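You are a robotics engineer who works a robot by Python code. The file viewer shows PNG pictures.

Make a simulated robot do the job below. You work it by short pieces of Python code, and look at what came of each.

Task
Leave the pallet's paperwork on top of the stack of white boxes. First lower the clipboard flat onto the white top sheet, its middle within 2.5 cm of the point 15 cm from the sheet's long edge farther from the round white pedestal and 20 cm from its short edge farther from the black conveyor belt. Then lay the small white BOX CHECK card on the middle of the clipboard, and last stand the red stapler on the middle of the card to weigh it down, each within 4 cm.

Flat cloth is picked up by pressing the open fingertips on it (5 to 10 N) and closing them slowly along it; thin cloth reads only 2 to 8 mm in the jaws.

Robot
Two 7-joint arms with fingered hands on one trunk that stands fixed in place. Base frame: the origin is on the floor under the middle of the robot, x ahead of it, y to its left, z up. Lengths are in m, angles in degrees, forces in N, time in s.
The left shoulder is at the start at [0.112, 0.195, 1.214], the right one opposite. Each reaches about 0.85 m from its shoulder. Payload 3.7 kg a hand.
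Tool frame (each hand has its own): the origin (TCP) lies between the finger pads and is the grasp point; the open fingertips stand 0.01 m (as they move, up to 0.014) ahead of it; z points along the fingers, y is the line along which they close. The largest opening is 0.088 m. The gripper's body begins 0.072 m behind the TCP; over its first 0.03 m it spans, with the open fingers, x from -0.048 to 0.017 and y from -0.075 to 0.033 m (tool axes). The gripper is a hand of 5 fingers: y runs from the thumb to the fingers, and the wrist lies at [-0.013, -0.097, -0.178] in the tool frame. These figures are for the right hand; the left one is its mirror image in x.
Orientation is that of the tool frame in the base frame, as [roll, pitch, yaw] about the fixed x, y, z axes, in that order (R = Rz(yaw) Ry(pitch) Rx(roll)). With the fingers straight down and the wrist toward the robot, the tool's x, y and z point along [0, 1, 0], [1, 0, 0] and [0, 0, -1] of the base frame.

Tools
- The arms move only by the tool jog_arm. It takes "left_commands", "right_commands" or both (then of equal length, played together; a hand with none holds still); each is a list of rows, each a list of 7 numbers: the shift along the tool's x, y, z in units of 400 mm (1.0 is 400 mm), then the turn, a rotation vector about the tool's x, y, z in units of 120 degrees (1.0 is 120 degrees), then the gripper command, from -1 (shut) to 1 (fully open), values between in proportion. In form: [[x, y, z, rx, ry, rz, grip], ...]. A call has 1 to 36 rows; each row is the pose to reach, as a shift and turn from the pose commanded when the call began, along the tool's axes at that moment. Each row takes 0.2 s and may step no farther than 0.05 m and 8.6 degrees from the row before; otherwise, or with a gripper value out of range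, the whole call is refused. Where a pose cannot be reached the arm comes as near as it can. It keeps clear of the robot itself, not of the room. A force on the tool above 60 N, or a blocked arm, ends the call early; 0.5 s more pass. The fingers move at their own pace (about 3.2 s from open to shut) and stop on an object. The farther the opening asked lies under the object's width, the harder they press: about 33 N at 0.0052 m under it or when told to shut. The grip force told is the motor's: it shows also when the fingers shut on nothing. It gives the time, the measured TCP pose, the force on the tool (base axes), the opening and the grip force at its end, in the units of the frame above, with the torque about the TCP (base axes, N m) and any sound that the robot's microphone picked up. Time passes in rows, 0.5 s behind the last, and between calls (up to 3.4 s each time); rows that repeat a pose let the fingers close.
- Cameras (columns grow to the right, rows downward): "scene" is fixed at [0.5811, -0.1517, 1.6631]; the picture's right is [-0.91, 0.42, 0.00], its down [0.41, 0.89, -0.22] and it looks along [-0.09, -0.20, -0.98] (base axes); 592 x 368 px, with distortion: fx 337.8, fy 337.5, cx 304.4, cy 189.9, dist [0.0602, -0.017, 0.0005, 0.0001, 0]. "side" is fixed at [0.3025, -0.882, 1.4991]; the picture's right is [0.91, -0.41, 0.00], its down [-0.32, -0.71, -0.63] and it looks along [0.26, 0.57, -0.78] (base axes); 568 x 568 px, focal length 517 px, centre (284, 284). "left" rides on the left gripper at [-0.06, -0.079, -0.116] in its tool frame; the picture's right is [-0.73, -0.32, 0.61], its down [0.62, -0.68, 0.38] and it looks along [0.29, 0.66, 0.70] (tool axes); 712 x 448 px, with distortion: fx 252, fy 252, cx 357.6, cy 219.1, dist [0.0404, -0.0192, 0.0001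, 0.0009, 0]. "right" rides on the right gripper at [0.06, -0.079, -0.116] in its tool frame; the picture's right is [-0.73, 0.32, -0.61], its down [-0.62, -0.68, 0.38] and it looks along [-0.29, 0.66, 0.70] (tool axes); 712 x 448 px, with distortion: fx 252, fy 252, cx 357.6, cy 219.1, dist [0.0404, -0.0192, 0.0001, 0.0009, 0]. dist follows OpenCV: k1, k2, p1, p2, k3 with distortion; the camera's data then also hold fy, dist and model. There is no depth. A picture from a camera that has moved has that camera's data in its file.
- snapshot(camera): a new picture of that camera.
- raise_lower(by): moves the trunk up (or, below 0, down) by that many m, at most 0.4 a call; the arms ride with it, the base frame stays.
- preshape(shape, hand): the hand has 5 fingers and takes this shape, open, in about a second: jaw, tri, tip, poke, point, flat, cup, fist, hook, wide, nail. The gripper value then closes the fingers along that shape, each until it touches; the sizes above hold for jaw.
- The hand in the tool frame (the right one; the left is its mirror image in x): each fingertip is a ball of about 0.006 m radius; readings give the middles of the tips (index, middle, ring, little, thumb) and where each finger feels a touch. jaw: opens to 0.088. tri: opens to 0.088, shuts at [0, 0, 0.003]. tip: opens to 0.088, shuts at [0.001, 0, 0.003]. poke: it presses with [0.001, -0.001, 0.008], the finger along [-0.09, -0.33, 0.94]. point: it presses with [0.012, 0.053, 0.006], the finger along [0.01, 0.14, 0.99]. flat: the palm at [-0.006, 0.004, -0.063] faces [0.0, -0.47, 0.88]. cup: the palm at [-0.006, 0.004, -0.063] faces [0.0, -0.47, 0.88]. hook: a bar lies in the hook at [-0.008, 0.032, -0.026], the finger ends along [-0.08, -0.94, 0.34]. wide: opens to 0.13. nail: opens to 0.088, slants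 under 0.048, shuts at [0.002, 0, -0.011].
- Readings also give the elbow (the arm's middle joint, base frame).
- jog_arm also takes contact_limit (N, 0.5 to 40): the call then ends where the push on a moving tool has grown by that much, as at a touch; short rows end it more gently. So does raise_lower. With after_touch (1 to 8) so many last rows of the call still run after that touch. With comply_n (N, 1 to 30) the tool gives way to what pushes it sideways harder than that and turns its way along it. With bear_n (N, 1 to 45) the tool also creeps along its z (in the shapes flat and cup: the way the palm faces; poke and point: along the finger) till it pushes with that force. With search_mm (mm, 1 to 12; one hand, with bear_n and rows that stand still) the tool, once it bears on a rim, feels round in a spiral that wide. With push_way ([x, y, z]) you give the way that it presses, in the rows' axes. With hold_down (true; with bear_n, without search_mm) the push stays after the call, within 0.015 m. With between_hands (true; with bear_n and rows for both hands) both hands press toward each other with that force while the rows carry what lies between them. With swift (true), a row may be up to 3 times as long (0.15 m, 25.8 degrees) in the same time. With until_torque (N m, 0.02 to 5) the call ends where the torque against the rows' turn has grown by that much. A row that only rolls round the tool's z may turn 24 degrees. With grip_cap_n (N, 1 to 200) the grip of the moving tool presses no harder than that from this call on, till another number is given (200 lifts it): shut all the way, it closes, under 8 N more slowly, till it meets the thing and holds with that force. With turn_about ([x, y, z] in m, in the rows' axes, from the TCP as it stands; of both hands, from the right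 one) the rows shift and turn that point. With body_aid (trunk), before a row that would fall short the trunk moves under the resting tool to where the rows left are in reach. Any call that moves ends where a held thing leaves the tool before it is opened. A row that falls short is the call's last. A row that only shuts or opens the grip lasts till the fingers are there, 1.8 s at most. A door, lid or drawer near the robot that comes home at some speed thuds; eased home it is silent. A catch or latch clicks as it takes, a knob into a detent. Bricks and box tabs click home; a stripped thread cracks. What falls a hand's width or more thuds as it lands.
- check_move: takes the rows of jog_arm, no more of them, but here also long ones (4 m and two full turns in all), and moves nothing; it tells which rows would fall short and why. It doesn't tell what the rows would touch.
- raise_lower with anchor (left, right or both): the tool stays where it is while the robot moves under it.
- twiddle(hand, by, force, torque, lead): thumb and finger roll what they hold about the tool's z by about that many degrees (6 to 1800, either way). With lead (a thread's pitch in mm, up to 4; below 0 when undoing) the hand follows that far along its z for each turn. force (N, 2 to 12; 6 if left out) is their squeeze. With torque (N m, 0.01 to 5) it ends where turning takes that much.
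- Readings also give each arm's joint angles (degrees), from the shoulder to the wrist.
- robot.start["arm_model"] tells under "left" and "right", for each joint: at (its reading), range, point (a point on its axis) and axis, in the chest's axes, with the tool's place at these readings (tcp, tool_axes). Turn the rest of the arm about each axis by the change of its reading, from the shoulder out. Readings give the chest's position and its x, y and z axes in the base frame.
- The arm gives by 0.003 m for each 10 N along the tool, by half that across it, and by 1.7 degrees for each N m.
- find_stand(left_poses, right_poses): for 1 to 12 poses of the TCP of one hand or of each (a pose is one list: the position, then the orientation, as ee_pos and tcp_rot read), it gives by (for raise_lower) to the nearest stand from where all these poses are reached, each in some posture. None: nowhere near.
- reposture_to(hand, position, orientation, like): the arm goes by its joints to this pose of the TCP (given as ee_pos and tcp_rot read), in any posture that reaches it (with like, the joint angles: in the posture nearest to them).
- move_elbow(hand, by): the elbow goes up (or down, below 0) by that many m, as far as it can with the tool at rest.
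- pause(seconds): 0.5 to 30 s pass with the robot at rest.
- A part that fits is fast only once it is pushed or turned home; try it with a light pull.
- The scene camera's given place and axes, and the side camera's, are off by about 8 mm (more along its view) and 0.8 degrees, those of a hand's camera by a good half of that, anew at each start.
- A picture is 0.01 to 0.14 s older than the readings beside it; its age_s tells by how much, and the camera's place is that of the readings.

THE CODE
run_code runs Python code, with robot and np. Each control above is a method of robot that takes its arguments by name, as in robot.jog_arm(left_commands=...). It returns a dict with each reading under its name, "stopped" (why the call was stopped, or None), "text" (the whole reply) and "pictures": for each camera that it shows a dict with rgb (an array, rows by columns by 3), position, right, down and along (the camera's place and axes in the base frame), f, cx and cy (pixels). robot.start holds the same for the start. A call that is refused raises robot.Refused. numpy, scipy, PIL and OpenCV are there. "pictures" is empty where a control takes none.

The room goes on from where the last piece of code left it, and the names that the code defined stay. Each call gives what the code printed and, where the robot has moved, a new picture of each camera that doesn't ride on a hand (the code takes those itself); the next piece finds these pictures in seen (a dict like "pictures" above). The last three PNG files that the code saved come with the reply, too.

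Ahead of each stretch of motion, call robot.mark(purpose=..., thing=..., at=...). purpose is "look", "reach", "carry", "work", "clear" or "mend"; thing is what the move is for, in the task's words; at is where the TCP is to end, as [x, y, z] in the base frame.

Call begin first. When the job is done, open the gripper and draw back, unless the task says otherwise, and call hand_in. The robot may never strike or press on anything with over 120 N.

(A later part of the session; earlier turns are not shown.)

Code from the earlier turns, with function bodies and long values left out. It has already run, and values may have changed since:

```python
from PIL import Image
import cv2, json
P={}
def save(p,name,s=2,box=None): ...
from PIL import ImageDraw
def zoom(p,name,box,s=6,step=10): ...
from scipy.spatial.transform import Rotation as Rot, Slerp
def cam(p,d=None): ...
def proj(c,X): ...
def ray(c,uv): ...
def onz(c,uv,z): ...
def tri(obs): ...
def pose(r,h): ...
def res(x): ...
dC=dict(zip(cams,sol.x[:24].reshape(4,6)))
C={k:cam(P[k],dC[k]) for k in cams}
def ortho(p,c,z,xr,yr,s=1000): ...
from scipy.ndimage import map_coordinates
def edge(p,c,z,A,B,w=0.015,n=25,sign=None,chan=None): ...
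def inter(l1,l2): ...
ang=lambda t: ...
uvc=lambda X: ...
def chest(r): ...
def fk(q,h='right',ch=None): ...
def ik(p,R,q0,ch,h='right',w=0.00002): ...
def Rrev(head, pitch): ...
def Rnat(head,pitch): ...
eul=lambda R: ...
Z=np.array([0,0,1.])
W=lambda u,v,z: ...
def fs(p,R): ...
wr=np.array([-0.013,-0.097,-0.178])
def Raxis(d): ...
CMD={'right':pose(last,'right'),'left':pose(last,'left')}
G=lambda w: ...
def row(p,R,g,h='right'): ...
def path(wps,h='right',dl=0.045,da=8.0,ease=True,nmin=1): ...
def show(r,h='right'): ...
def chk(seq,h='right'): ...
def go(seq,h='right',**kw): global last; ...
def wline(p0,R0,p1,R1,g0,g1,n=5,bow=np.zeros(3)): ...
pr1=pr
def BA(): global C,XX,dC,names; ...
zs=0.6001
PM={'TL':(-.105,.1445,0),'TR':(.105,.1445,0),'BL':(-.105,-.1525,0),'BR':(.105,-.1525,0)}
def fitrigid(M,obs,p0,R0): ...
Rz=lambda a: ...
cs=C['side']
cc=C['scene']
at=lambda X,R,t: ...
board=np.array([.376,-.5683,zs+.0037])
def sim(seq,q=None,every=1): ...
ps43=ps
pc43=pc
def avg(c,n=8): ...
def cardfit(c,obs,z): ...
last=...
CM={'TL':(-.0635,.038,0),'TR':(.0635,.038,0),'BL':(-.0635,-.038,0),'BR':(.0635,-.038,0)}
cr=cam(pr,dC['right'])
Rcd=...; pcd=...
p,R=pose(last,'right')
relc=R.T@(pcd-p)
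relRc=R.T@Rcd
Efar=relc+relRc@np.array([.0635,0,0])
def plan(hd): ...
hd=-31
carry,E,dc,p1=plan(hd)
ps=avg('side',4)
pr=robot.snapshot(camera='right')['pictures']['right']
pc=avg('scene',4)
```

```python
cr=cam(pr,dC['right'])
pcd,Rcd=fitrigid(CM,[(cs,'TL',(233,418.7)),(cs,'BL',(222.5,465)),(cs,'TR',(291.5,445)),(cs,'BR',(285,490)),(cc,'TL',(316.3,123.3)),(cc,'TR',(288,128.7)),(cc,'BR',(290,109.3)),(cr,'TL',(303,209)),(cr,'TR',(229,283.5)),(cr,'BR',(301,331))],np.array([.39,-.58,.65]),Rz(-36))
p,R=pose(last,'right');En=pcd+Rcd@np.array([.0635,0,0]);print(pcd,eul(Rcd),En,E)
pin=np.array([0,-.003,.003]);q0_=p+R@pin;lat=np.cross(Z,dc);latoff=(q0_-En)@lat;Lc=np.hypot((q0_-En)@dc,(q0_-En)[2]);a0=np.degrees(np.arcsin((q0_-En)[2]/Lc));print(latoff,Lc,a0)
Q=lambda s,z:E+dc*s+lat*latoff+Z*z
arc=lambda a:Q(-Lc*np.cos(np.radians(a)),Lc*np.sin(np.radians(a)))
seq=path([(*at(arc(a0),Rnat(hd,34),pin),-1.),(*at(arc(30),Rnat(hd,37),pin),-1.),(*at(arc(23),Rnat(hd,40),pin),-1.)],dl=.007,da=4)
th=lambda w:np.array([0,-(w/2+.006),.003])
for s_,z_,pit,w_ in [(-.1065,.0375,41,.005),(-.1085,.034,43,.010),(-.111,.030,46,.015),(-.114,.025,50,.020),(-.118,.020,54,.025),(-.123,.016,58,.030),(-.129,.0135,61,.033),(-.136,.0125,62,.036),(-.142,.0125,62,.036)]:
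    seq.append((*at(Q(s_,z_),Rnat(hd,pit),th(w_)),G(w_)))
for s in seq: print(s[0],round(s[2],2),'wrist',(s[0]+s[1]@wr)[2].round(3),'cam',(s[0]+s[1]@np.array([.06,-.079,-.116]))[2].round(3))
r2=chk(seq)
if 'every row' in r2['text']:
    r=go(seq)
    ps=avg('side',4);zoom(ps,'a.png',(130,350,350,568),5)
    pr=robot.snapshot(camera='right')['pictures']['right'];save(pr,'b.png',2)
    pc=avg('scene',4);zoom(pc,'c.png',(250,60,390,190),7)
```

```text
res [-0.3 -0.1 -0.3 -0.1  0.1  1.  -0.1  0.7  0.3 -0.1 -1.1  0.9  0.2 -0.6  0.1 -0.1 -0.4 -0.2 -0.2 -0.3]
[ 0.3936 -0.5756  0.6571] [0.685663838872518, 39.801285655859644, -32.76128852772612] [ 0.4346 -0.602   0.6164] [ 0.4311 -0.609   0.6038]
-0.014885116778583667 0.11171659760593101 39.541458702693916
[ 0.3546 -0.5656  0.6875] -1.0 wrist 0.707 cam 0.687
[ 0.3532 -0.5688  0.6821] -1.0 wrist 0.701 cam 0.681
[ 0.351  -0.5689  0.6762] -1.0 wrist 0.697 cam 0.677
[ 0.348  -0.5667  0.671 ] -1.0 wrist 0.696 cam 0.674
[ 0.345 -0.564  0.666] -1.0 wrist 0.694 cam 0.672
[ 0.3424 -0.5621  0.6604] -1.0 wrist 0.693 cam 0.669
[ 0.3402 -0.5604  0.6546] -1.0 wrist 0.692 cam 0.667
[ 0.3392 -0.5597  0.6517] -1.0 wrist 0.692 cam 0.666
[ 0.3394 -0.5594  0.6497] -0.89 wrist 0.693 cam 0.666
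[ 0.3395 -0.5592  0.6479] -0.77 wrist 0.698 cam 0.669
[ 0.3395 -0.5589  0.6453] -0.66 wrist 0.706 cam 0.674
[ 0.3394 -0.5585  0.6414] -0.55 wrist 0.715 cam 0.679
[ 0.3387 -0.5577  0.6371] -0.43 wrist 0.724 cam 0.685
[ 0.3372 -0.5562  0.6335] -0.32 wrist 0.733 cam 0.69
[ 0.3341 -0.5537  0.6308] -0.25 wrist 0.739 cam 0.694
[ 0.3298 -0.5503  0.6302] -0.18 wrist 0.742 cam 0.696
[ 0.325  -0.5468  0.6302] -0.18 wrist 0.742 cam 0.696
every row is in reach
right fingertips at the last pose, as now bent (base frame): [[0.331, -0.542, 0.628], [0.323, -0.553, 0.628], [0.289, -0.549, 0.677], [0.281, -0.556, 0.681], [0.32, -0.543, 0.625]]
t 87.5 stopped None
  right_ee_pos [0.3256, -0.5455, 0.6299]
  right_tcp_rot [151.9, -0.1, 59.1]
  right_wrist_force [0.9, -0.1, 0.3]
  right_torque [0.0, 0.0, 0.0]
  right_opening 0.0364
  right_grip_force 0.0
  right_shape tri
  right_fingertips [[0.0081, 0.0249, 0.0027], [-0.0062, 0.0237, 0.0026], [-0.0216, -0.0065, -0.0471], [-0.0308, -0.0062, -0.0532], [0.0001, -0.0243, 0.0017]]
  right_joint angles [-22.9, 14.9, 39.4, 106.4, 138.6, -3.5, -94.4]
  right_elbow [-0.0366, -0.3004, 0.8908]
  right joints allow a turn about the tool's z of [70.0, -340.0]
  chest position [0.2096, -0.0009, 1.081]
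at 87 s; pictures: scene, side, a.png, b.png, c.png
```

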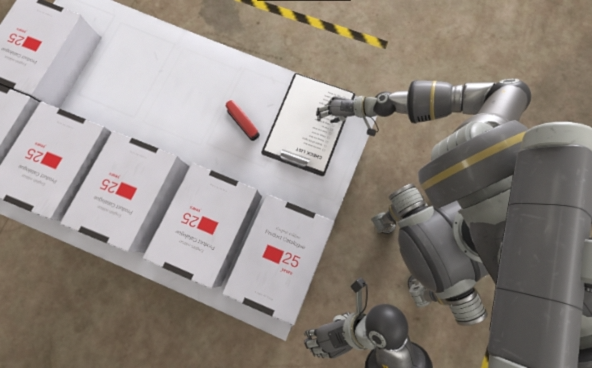

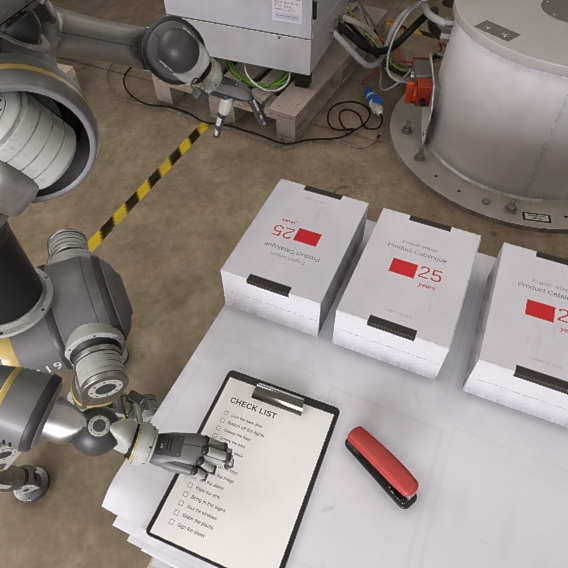

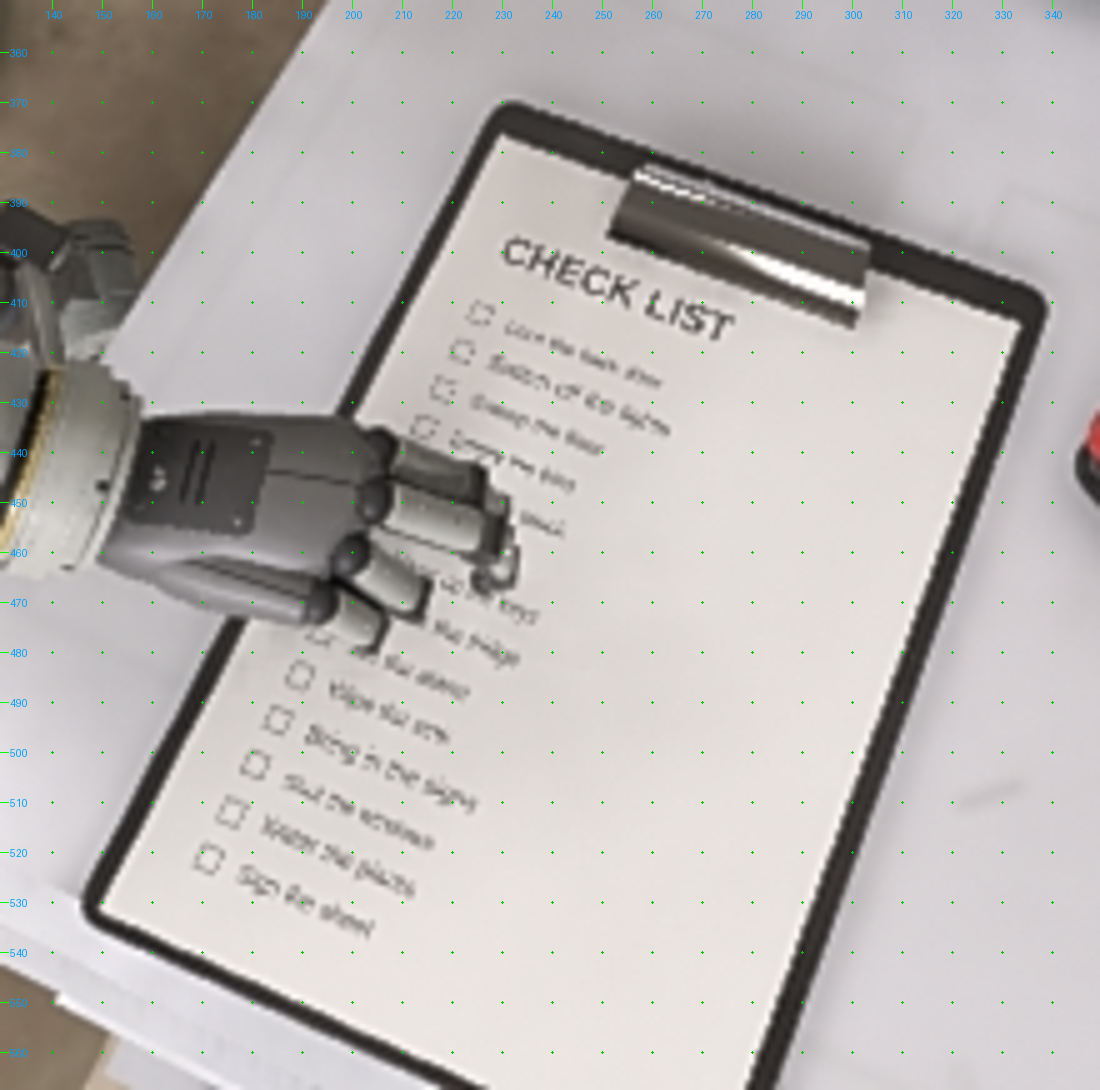

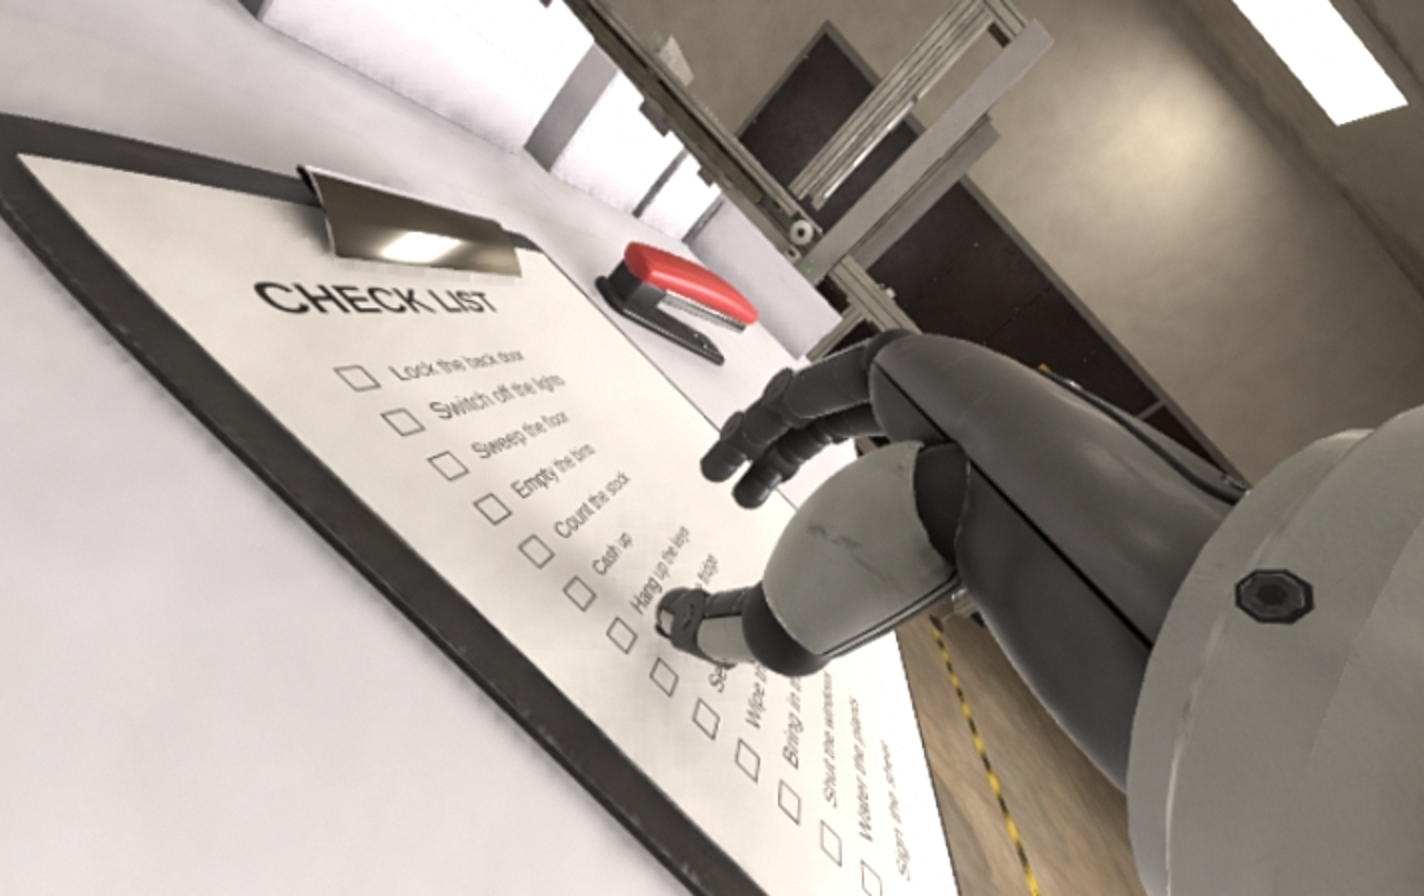

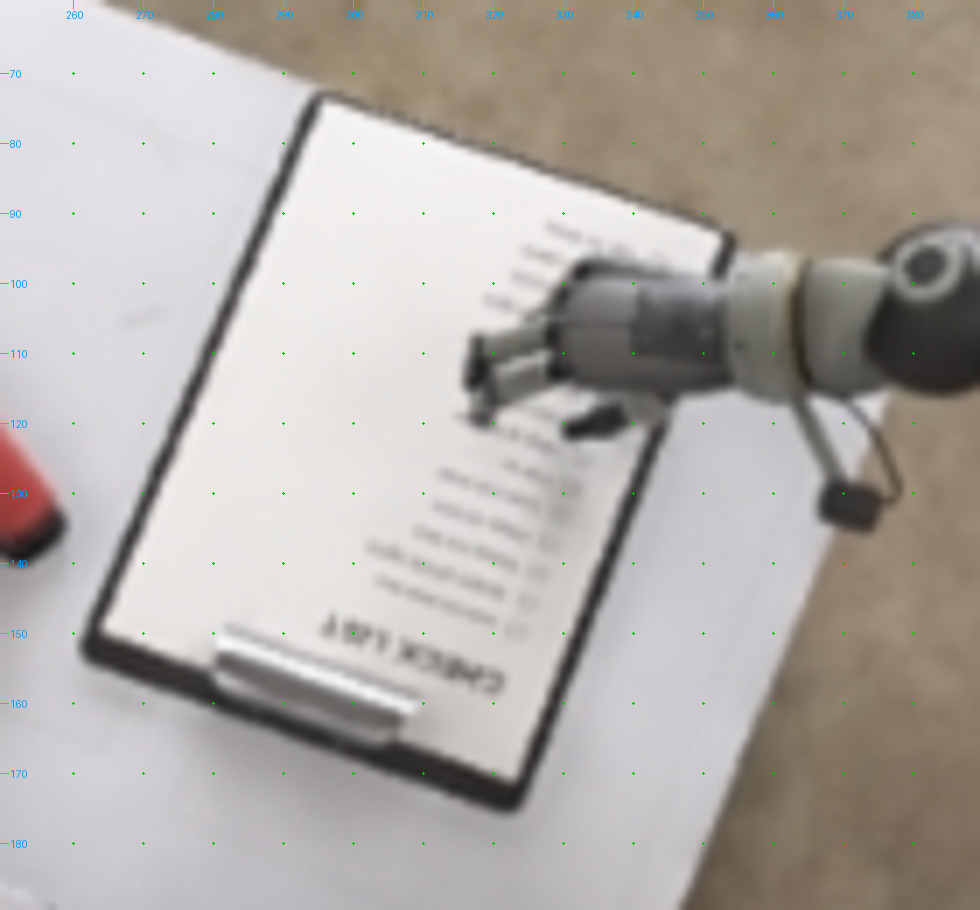

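```python
print(last['text'])
ps=avg('side',12);pc=avg('scene',12);pr=avg('right',12);pl=avg('left',4)
def enh(I,lo=None,hi=None):
    a=np.array(I).astype(float);g=a-cv2.GaussianBlur(a,(0,0),25);return Image.fromarray(np.clip(128+g*12,0,255).astype(np.uint8))
cr=cam(pr,dC['right'])
Is=[enh(ortho(pp,c,zs+.0037,(0.2,.56),(-.74,-.4),2000)) for pp,c in [(ps,cs),(pr,cr)]]
Image.fromarray(np.hstack([np.array(i) for i in Is])).save('a.png')
save(pc,'b.png',2.5);save(ps,'c.png',2)
```

```text
time_s: 87.5
left_ee_pos: [0.5972, -0.0081, 0.8648]
left_tcp_rot: [180.0, 0.1, 90.2]
left_wrist_force: [0.7, -0.2, 0.2]
left_torque: [-0.04, -0.06, -0.02]
left_opening: 0.0876
left_grip_force: 0.0
left_shape: jaw
left_fingertips: [[-0.0048, 0.0489, 0.0017], [0.0092, 0.0499, 0.003], [0.0229, 0.0501, -0.0003], [0.036, 0.048, -0.0163], [0.0005, -0.0506, 0.0007]]
left_joint angles: [95.3, 20.3, -65.3, 128.2, 31.2, -115.3, 78.5]
left_elbow: [0.5059, 0.2851, 0.9096]
right_ee_pos: [0.3256, -0.5455, 0.6299]
right_tcp_rot: [151.9, -0.1, 59.1]
right_wrist_force: [0.9, -0.1, 0.3]
right_torque: [0.0, 0.0, 0.0]
right_opening: 0.0364
right_grip_force: 0.0
right_shape: tri
right_fingertips: [[0.0081, 0.0249, 0.0027], [-0.0062, 0.0237, 0.0026], [-0.0216, -0.0065, -0.0471], [-0.0308, -0.0062, -0.0532], [0.0001, -0.0243, 0.0017]]
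right_joint angles: [-22.9, 14.9, 39.4, 106.4, 138.6, -3.5, -94.4]
right_elbow: [-0.0366, -0.3004, 0.8908]
right joints allow a turn about the tool's z of: [70.0, -340.0]
trunk travel left (down, up): [-0.098, 0.317]
chest position: [0.2096, -0.0009, 1.081]
chest axes: [[0.8002, 0.0001, -0.5997], [0.0, 1.0, 0.0001], [0.5997, -0.0001, 0.8002]]
at 87 s; pictures: a.png, b.png, c.png
```

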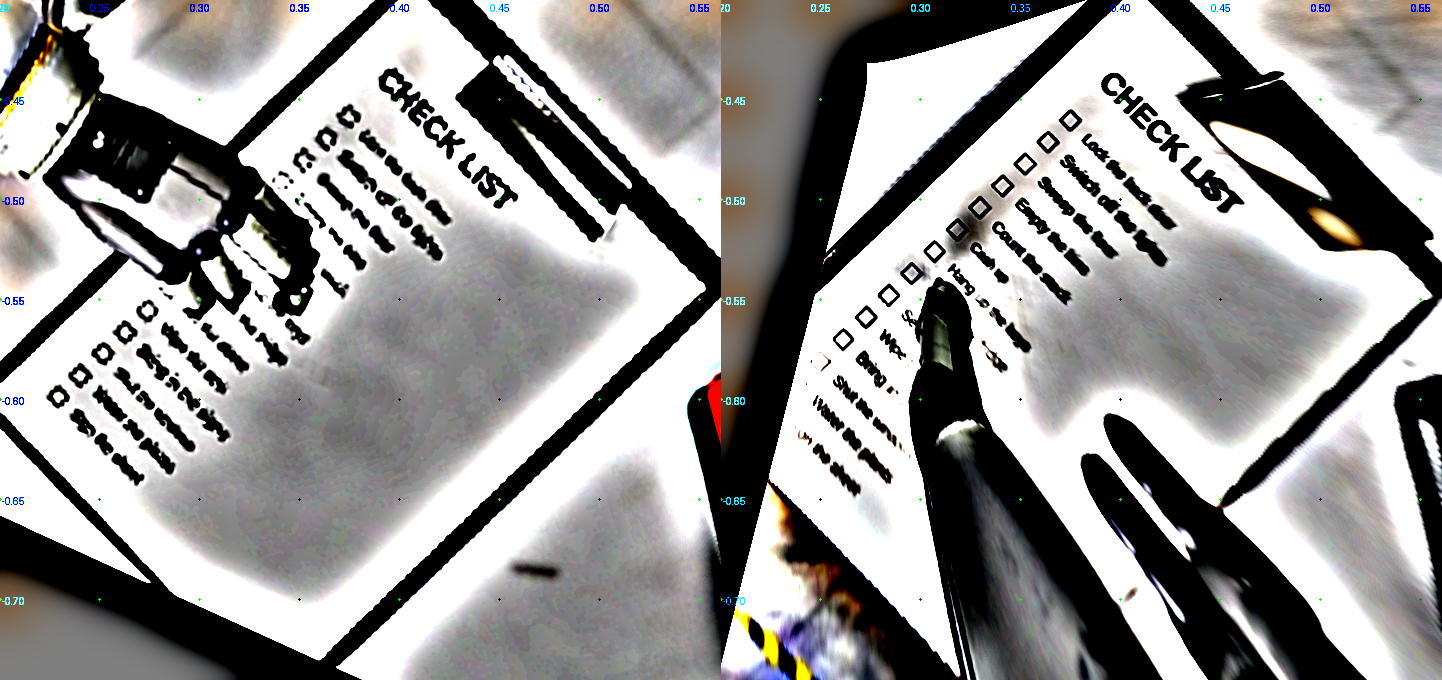

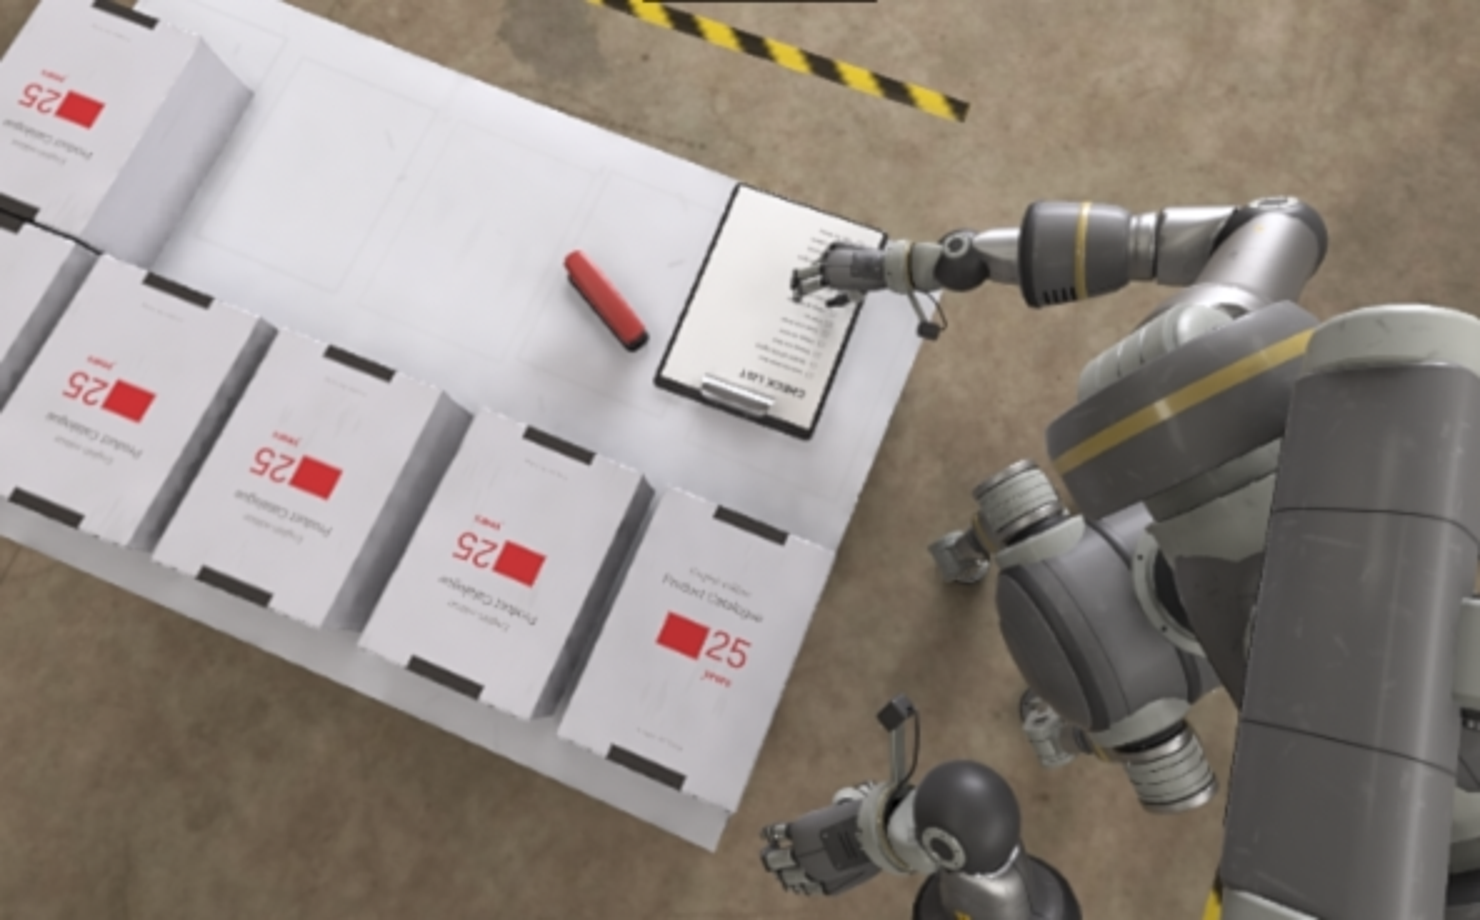

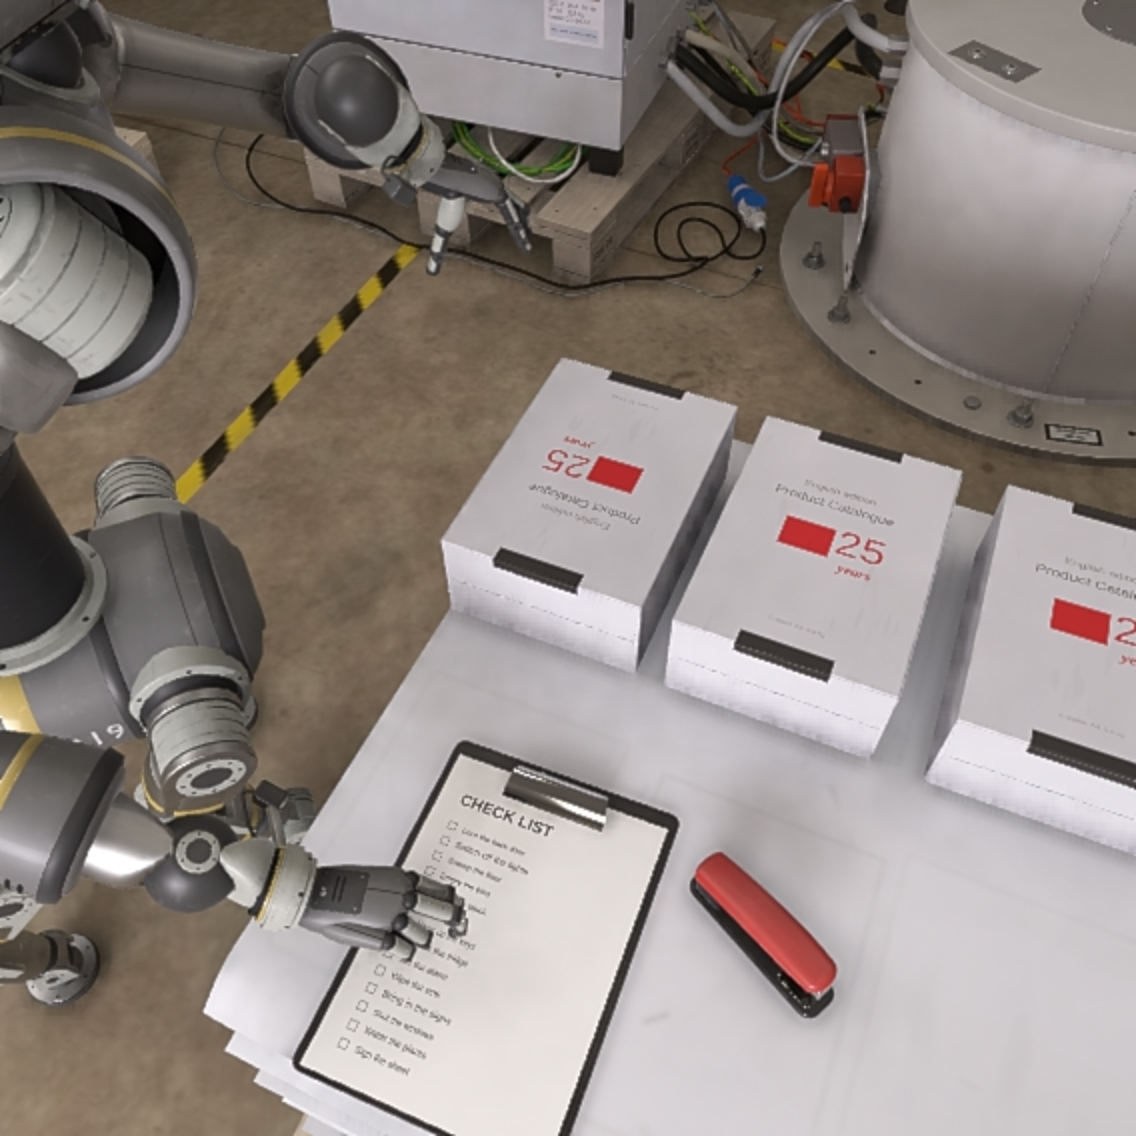

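```python
def shift(a,b,box):
    x0,y0,x1,y1=box
    A=cv2.GaussianBlur(a['rgb'].astype(np.float32).mean(2),(0,0),1.0);B=cv2.GaussianBlur(b['rgb'].astype(np.float32).mean(2),(0,0),1.0)
    gy,gx=np.gradient((A+B)/2);sl=(slice(y0,y1),slice(x0,x1));yy,xx=np.mgrid[sl];yy=yy-yy.mean();xx=xx-xx.mean()
    M=np.stack([-gx[sl],-gy[sl],A[sl],np.ones_like(xx),xx*A[sl],yy*A[sl],cv2.Laplacian(A,-1)[sl]],-1).reshape(-1,7)
    return np.linalg.lstsq(M,(B-A)[sl].ravel(),rcond=None)[0][:2]
for n,b in dict(title=(226,393,282,420),cornerTL=(215,364,250,392),cornerTR=(315,398,343,440),right=(285,480,322,560),cornerBL=(142,515,200,560),text=(165,497,215,540),stapler=(345,420,425,510),box25=(385,255,445,290),box3=(520,295,568,335)).items(): print('side',n,shift(ps43,ps,b))
print('1mm up ->',proj(cs,board+Z*.001)-proj(cs,board),proj(cc,board+Z*.001)-proj(cc,board))
for n,b in dict(br=(286,68,315,92),tl=(310,158,332,180),box=(100,175,140,203)).items(): print('scene',n,shift(pc43,pc,b))
zoom(pr,'a.png',(0,45,130,150),10);zoom(pr,'b.png',(240,100,400,260),7);zoom(pr1,'c.png',(75,90,135,140),16)
```

```text
side title [-0.0372  0.0758]
side cornerTL [-0.0128  0.0353]
side cornerTR [ 0.0357 -0.0011]
side right [0.0074 0.0213]
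side cornerBL [ 0.0371 -0.0125]
side text [-0.0397 -0.0048]
side stapler [ 0.0136 -0.0096]
side box25 [-0.01   -0.0548]
side box3 [-0.0017 -0.0062]
1mm up -> [-0.0321 -0.2027] [ 0.0016 -0.1205]
scene br [-0.0172  0.0413]
scene tl [ 0.0353 -0.0083]
scene box [-0.0017  0.0034]
at 87 s; pictures: a.png, b.png, c.png
```

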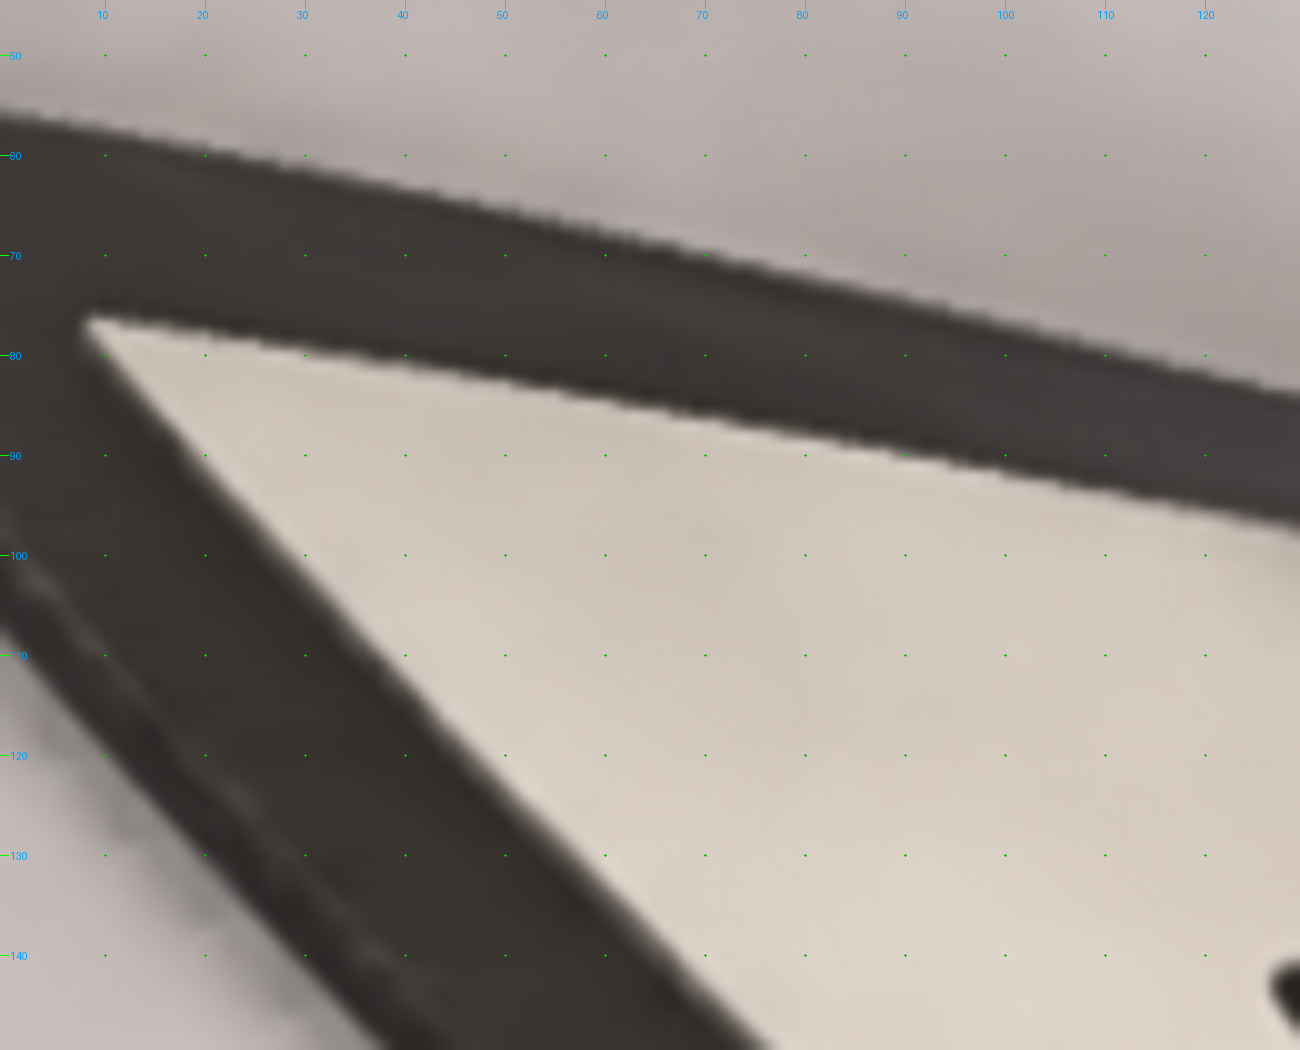

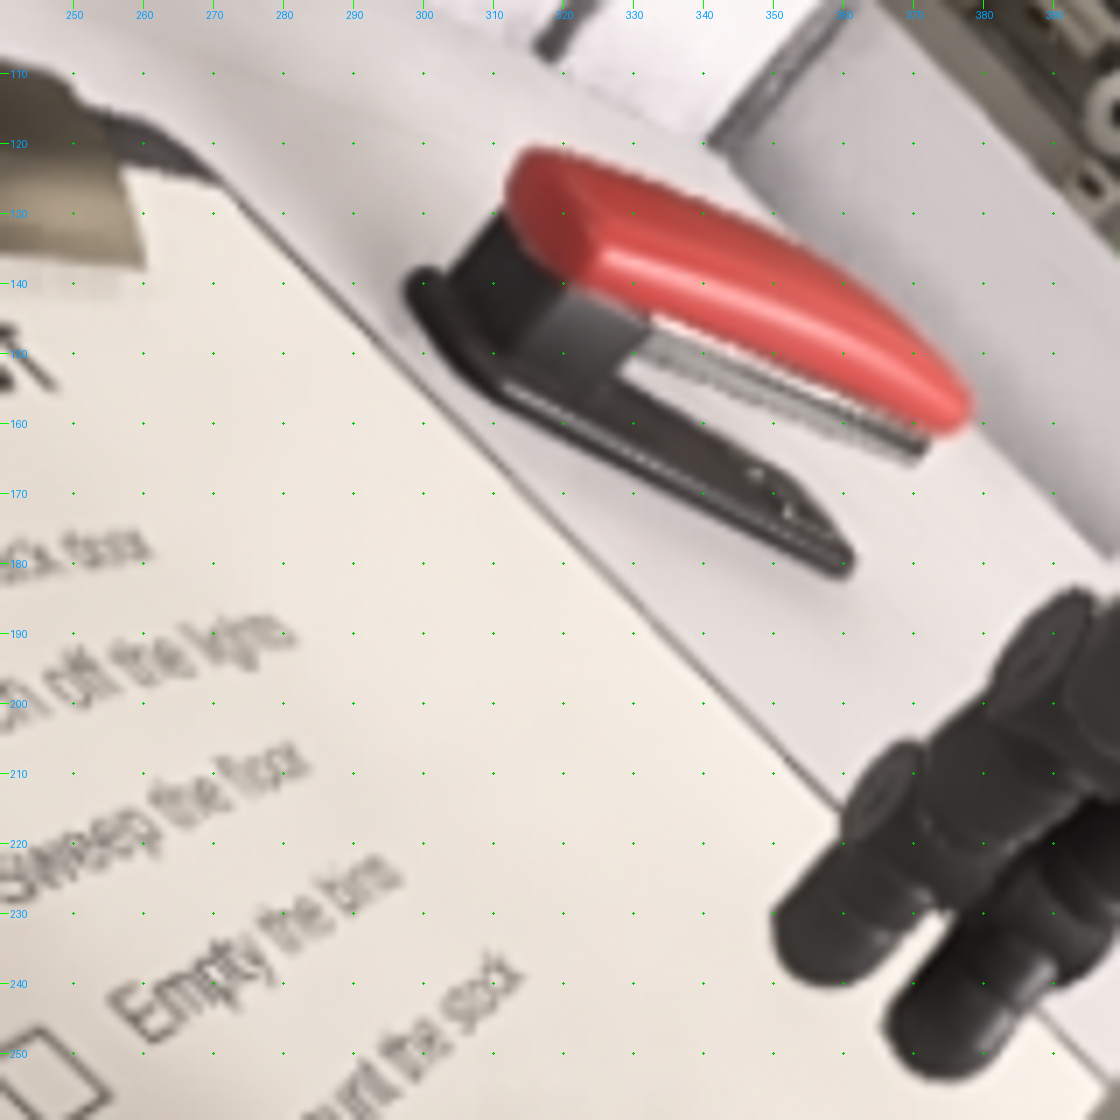

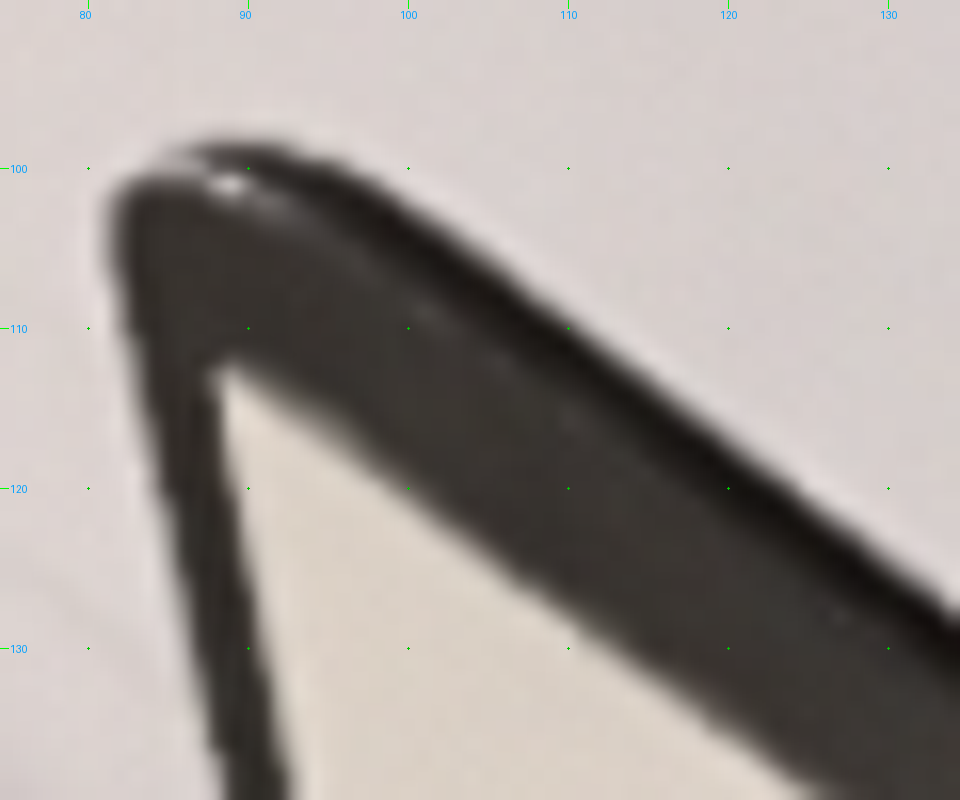

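```python
pb,Rb=fitrigid(PM,[(cs,'TL',(229.7,376.2)),(cs,'TR',(333.8,414.2)),(cs,'BL',(149.5,531)),(cc,'TL',(322.8,171)),(cc,'TR',(264,149)),(cc,'BR',(295.7,73.5))],board,Rz(-46));print(pb,eul(Rb),uvc(pb))
Rb=Rz(eul(Rb)[2]);pb[2]=zs+.004
cl_=Rb.T@(cr['t']-pb);print('cam in board frame',cl_)
import matplotlib;matplotlib.use('Agg');import matplotlib.pyplot as plt
fig,ax=plt.subplots(2,2,figsize=(14,9))
def prof(p,c,o,Rb,x0,ya,yb,sign):
    A=(o+Rb@[x0,ya,0])[:2];B=(o+Rb@[x0,yb,0])[:2]
    m,t,sd=edge(p,c,o[2],A,B,w=.006 if x0<0 else .02,sign=sign);n=np.array([t[1],-t[0]])
    s=np.arange(-.018,.018,.0001);out=[]
    for a in np.linspace(-1,1,60)*(yb-ya)/2:
        Q=m+t*a+s[:,None]*n;uv=proj(c,np.c_[Q,np.full(len(s),o[2])]);out.append(map_coordinates(p['rgb'].astype(float).mean(2),[uv[:,1],uv[:,0]],order=1))
    print('cam dist',(m-c['t'][:2])@n,'h',c['t'][2]-o[2],sd);return s*1000,np.mean(out,0)
ax[0,0].plot(*prof(pr,cr,pb,Rb,-.105,-.01,.06,-1));ax[0,1].plot(*prof(pr,cr,pb,Rb,.105,.03,.12,1))
o1=np.array([.6213,-.184,.7163])
ax[1,0].plot(*prof(pr1,C['r1'],o1,Rz(-45),-.105,-.12,-.03,-1));ax[1,1].plot(*prof(P['left'],C['left'],o1,Rz(-45),-.105,-.05,.1,-1))
for a in ax.ravel(): a.grid();a.set_xticks(range(-18,19,2))
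fig.savefig('a.png')
```

```text
res [ 0.2 -0.  -0.  -0.1 -0.1  0.1  0.1 -0.2 -0.2  0.3  0.2 -0.1]
[ 0.3759 -0.5685  0.6054] [0.004794974083511143, 0.09889111193208841, -46.14931554273128] [0.1571 0.2039]
cam in board frame [-0.189   0.005   0.0921]
Traceback (most recent call last):
  File "code54", line 5, in <module>
    import matplotlib;matplotlib.use('Agg');import matplotlib.pyplot as plt
    ^^^^^^^^^^^^^^^^^
ModuleNotFoundError: No module named 'matplotlib'
at 87 s; pictures: none, as the robot has not moved
```

```python
def prof(p,c,o,Rb,x0,ya,yb,sign):
    A=(o+Rb@[x0,ya,0])[:2];B=(o+Rb@[x0,yb,0])[:2]
    m,t,sd=edge(p,c,o[2],A,B,w=.006 if x0<0 else .02,sign=sign);n=np.array([t[1],-t[0]])
    s=np.arange(-.014,.008,.0005) if x0<0 else np.arange(-.008,.014,.0005);out=[]
    for a in np.linspace(-1,1,60)*(yb-ya)/2:
        Q=m+t*a+s[:,None]*n;uv=proj(c,np.c_[Q,np.full(len(s),o[2])]);out.append(map_coordinates(p['rgb'].astype(float).mean(2),[uv[:,1],uv[:,0]],order=1))
    print('cam dist',(m-c['t'][:2])@n,'h',c['t'][2]-o[2],sd);print(' '.join('%.1f:%d'%(a*1000,b) for a,b in zip(s,np.mean(out,0))))
prof(pr,cr,pb,Rb,-.105,-.01,.06,-1);prof(pr,cr,pb,Rb,.105,.03,.12,1)
o1=np.array([.6213,-.184,.7163])
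prof(pr1,C['r1'],o1,Rz(-45),-.105,-.12,-.03,-1);prof(P['left'],C['left'],o1,Rz(-45),-.105,-.05,.1,-1)
# stapler: side view on its vertical mid-plane
sa=np.array([.5615,-.5945,zs]);sb=np.array([.5945,-.7365,zs]);sd=(sb-sa)/np.linalg.norm(sb-sa);sn=np.cross(Z,sd);print(ang(sd),sn)
def plane(p,c,o,ex,ey,xr,yr,s=5000):
    xs=np.arange(xr[0],xr[1],1/s);ys=np.arange(yr[1],yr[0],-1/s);gx,gy=np.meshgrid(xs,ys)
    uv=proj(c,(o+gx[...,None]*ex+gy[...,None]*ey).reshape(-1,3)).reshape(*gx.shape,2).astype(np.float32)
    I=Image.fromarray(cv2.remap(p['rgb'],uv[...,0],uv[...,1],cv2.INTER_CUBIC));d=ImageDraw.Draw(I)
    for x in np.arange(np.ceil(xr[0]*100),xr[1]*100):
        d.text(((x/100-xr[0])*s-3,2),'%d'%x,fill=(0,120,255))
        for y in np.arange(np.ceil(yr[0]*100),yr[1]*100):
            X=(x/100-xr[0])*s;Y=(yr[1]-y/100)*s;d.ellipse([X-1,Y-1,X+1,Y+1],fill=(0,200,0));d.text((2,Y-5),'%d'%y,fill=(0,120,255))
    return np.array(I)
Image.fromarray(np.vstack([plane(pr,cr,sa-sn*.016,sd,Z,(-.03,.18),(-.015,.085)),plane(ps,cs,sa,sd,sn,(-.03,.18),(-.04,.05)),plane(ps,cs,sa+Z*.042,sd,sn,(-.03,.18),(-.04,.04)),plane(pc,cc,sa+Z*.042,sd,sn,(-.03,.18),(-.04,.04))])).save('a.png')
```

```text
cam dist 0.08432235265650409 h 0.09206230775534452 0.00010753712642391482
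-14.0:160 -13.5:151 -13.0:146 -12.5:139 -12.0:87 -11.5:38 -11.0:35 -10.5:45 -10.0:63 -9.5:60 -9.0:57 -8.5:57 -8.0:57 -7.5:56 -7.0:56 -6.5:56 -6.0:56 -5.5:56 -5.0:55 -4.5:54 -4.0:53 -3.5:53 -3.0:52 -2.5:51 -2.0:50 -1.5:49 -1.0:55 -0.5:81 0.0:143 0.5:199 1.0:212 1.5:210 2.0:209 2.5:209 3.0:208 3.5:208 4.0:208 4.5:208 5.0:207 5.5:207 6.0:207 6.5:206 7.0:206 7.5:206
cam dist 0.296828450124239 h 0.09206230775534452 0.0003660996335166213
-8.0:234 -7.5:234 -7.0:234 -6.5:234 -6.0:234 -5.5:233 -5.0:232 -4.5:231 -4.0:229 -3.5:226 -3.0:223 -2.5:219 -2.0:214 -1.5:209 -1.0:202 -0.5:196 0.0:189 0.5:183 1.0:177 1.5:171 2.0:167 2.5:164 3.0:161 3.5:161 4.0:161 4.5:164 5.0:167 5.5:171 6.0:175 6.5:180 7.0:185 7.5:190 8.0:195 8.5:199 9.0:202 9.5:205 10.0:208 10.5:209 11.0:211 11.5:212 12.0:212 12.5:212 13.0:212 13.5:212
cam dist 0.15669728619104975 h 0.0793186978628545 0.00017592113601959402
-14.0:26 -13.5:26 -13.0:29 -12.5:35 -12.0:42 -11.5:50 -11.0:57 -10.5:61 -10.0:63 -9.5:63 -9.0:62 -8.5:61 -8.0:60 -7.5:60 -7.0:60 -6.5:60 -6.0:60 -5.5:60 -5.0:59 -4.5:59 -4.0:59 -3.5:58 -3.0:57 -2.5:58 -2.0:62 -1.5:71 -1.0:86 -0.5:109 0.0:135 0.5:162 1.0:184 1.5:199 2.0:207 2.5:210 3.0:210 3.5:210 4.0:209 4.5:209 5.0:209 5.5:209 6.0:209 6.5:209 7.0:209 7.5:209
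cam dist 0.052368434507861196 h 0.40006781787556 0.00012299657995134958
-14.0:155 -13.5:155 -13.0:155 -12.5:155 -12.0:156 -11.5:157 -11.0:157 -10.5:156 -10.0:151 -9.5:144 -9.0:133 -8.5:119 -8.0:104 -7.5:90 -7.0:78 -6.5:69 -6.0:63 -5.5:61 -5.0:59 -4.5:59 -4.0:58 -3.5:58 -3.0:58 -2.5:59 -2.0:63 -1.5:73 -1.0:91 -0.5:116 0.0:145 0.5:174 1.0:199 1.5:219 2.0:232 2.5:240 3.0:244 3.5:245 4.0:246 4.5:246 5.0:246 5.5:246 6.0:246 6.5:246 7.0:246 7.5:246
-76.91700932518889 [ 0.974   0.2264 -0.    ]
at 87 s; pictures: a.png
```

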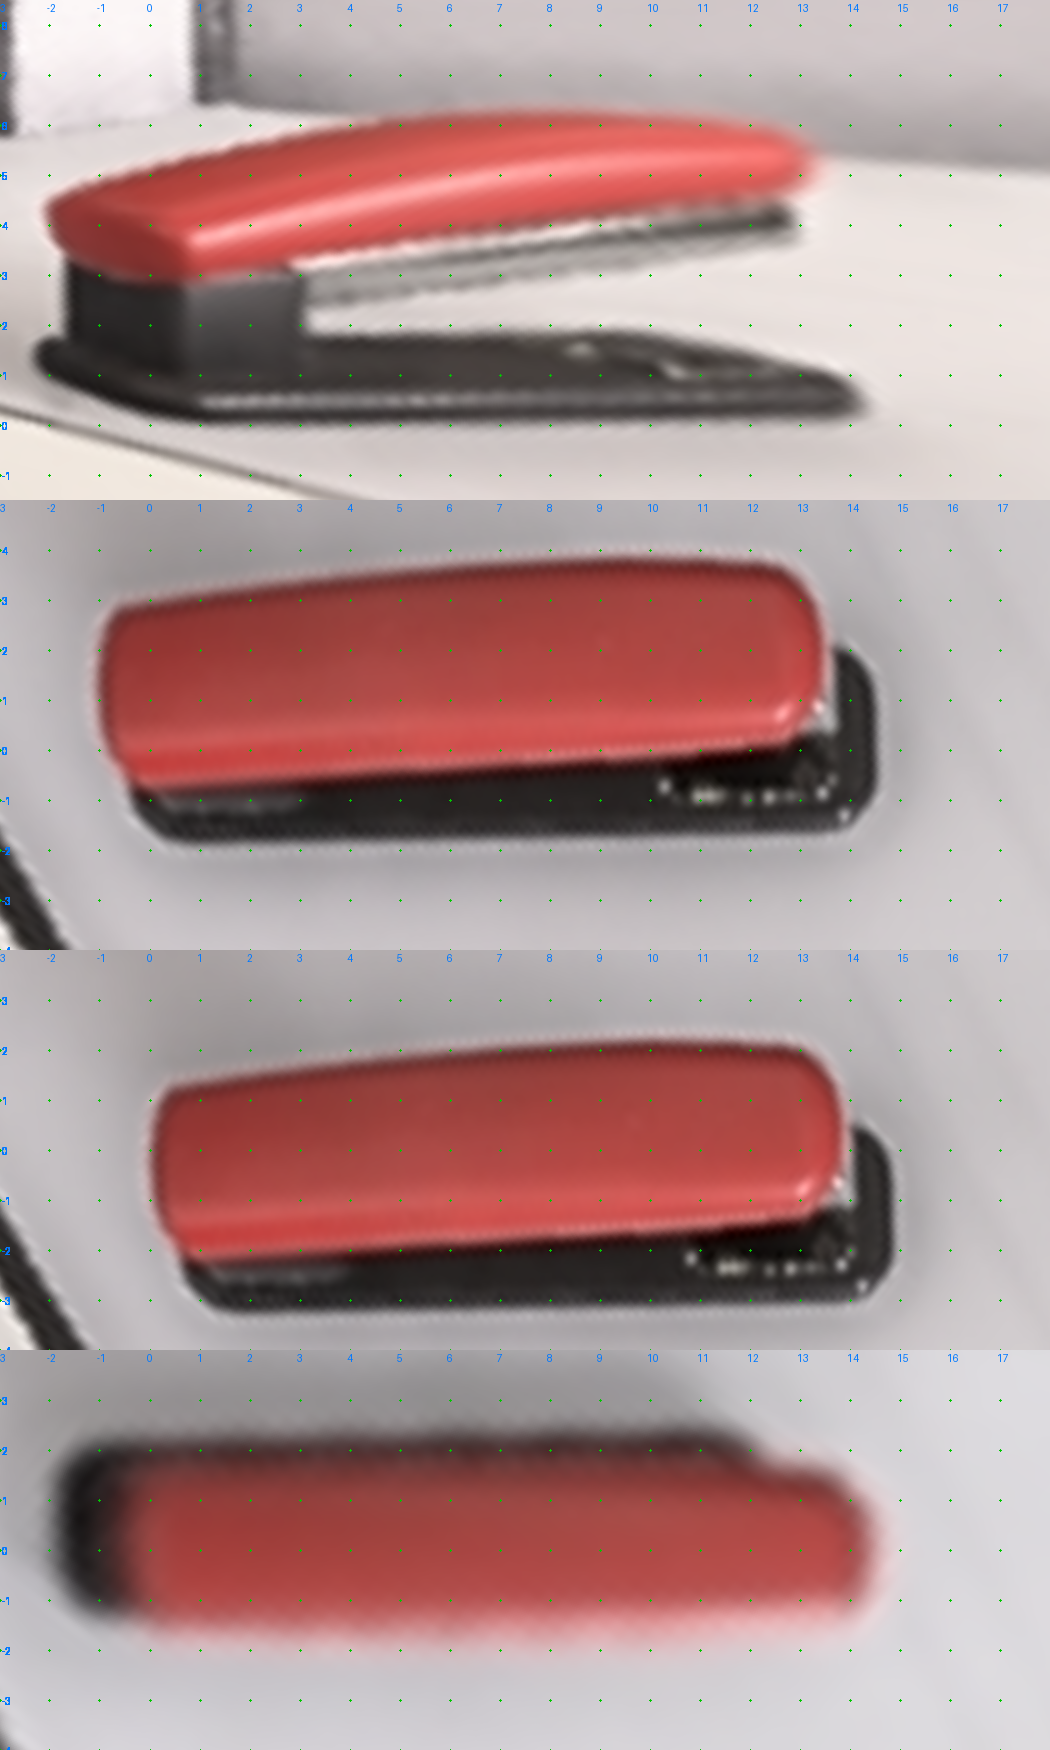

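```python
ps87,pc87=ps,pc
Rst=Rnat(13.4,90)@Rot.from_euler('y',-7,degrees=True).as_matrix()
gp=sa+sd*.066+sn*.0005+Z*.0405;pst=gp-Rst@np.array([0,0,.003]);print(pst)
p,R=CMD['right'];g6=G(.062)
seq=path([(p+Z*.025-dc*.002,Rnat(hd+2,65),G(.04)),(np.array([.45,-.61,.70]),Rnat(-6,80),G(.055)),(pst+Z*.05-sn*.012,Rst,g6),(pst+Z*.03,Rst,g6)],dl=.035,da=7)
r2=chk(seq+[(pst,Rst,g6),(pst+Z*.04,Rst,g6),(np.r_[board[:2],.69],Rz(38)@Rst,g6),(np.r_[board[:2],.647],Rz(38)@Rst,g6)]);sim(seq,every=2)
if 'every row' in r2['text']:
    robot.mark(purpose='reach',thing='red stapler',at=pst.tolist())
    r=go(seq)
    pr=avg('right',3);save(pr,'a.png',2);cr=cam(pr,dC['right'])
    Image.fromarray(np.vstack([plane(pr,cr,sa-sn*.016,sd,Z,(-.03,.18),(-.015,.085)),plane(pr,cr,sa,sd,sn,(-.03,.18),(-.04,.07))])).save('b.png')
    ps=avg('side',4);zoom(ps,'c.png',(130,350,450,568),4)
```

```text
[ 0.5768 -0.6583  0.6436]
every row is in reach
right fingertips at the last pose, as now bent (base frame): [[0.385, -0.544, 0.643], [0.397, -0.553, 0.645], [0.384, -0.582, 0.696], [0.391, -0.588, 0.703], [0.36, -0.587, 0.645]]
   [ 0.3235 -0.5457  0.6473] [-29.  19.  39. 110. 141.   0. -92.] 0.0 [-0.0452 -0.323   0.9202] [ 0.1738 -0.4744  0.7641]
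   [ 0.3586 -0.564   0.6836] [-43.  40.  42. 111. 149.   1. -85.] 0.0 [-0.0108 -0.4234  1.0058] [ 0.2147 -0.525   0.8211]
   [ 0.4185 -0.5946  0.6977] [-52.  57.  49. 103. 154.  -4. -79.] 0.0 [ 0.066  -0.4886  1.0471] [ 0.2841 -0.5804  0.8489]
   [ 0.48   -0.6254  0.6997] [-58.  72.  55.  89. 154. -13. -75.] 0.0 [ 0.1476 -0.5206  1.0589] [ 0.36   -0.6294  0.8631]
   [ 0.5418 -0.6556  0.6967] [-58.  87.  55.  72. 154. -24. -78.] 0.0 [ 0.2284 -0.5295  1.0514] [ 0.4372 -0.6667  0.8701]
   [ 0.5768 -0.6583  0.6736] [-63.  96.  55.  63. 161. -26. -84.] 0.0045 [ 0.2829 -0.5239  1.0414] [ 0.4825 -0.6679  0.8551]
t 90.8 stopped None
  right_ee_pos [0.5748, -0.6569, 0.6758]
  right_tcp_rot [-179.9, 6.8, 103.4]
  right_wrist_force [-0.2, 0.8, 0.2]
  right_torque [0.01, -0.02, -0.03]
  right_opening 0.0608
  right_grip_force 0.1
  right_shape tri
  right_fingertips [[0.0069, 0.0356, 0.0031], [-0.0072, 0.0362, 0.0031], [-0.0216, -0.0065, -0.0471], [-0.03, -0.0057, -0.051], [-0.0001, -0.0374, 0.0018]]
  right_joint angles [-65.6, 96.6, 56.6, 61.4, 165.0, -27.0, -87.3]
  right_elbow [0.2859, -0.5225, 1.0408]
  right joints allow a turn about the tool's z of [10.0, 0.0]
  chest position [0.2094, -0.0008, 1.0812]
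at 91 s; pictures: scene, side, a.png, b.png, c.png
```

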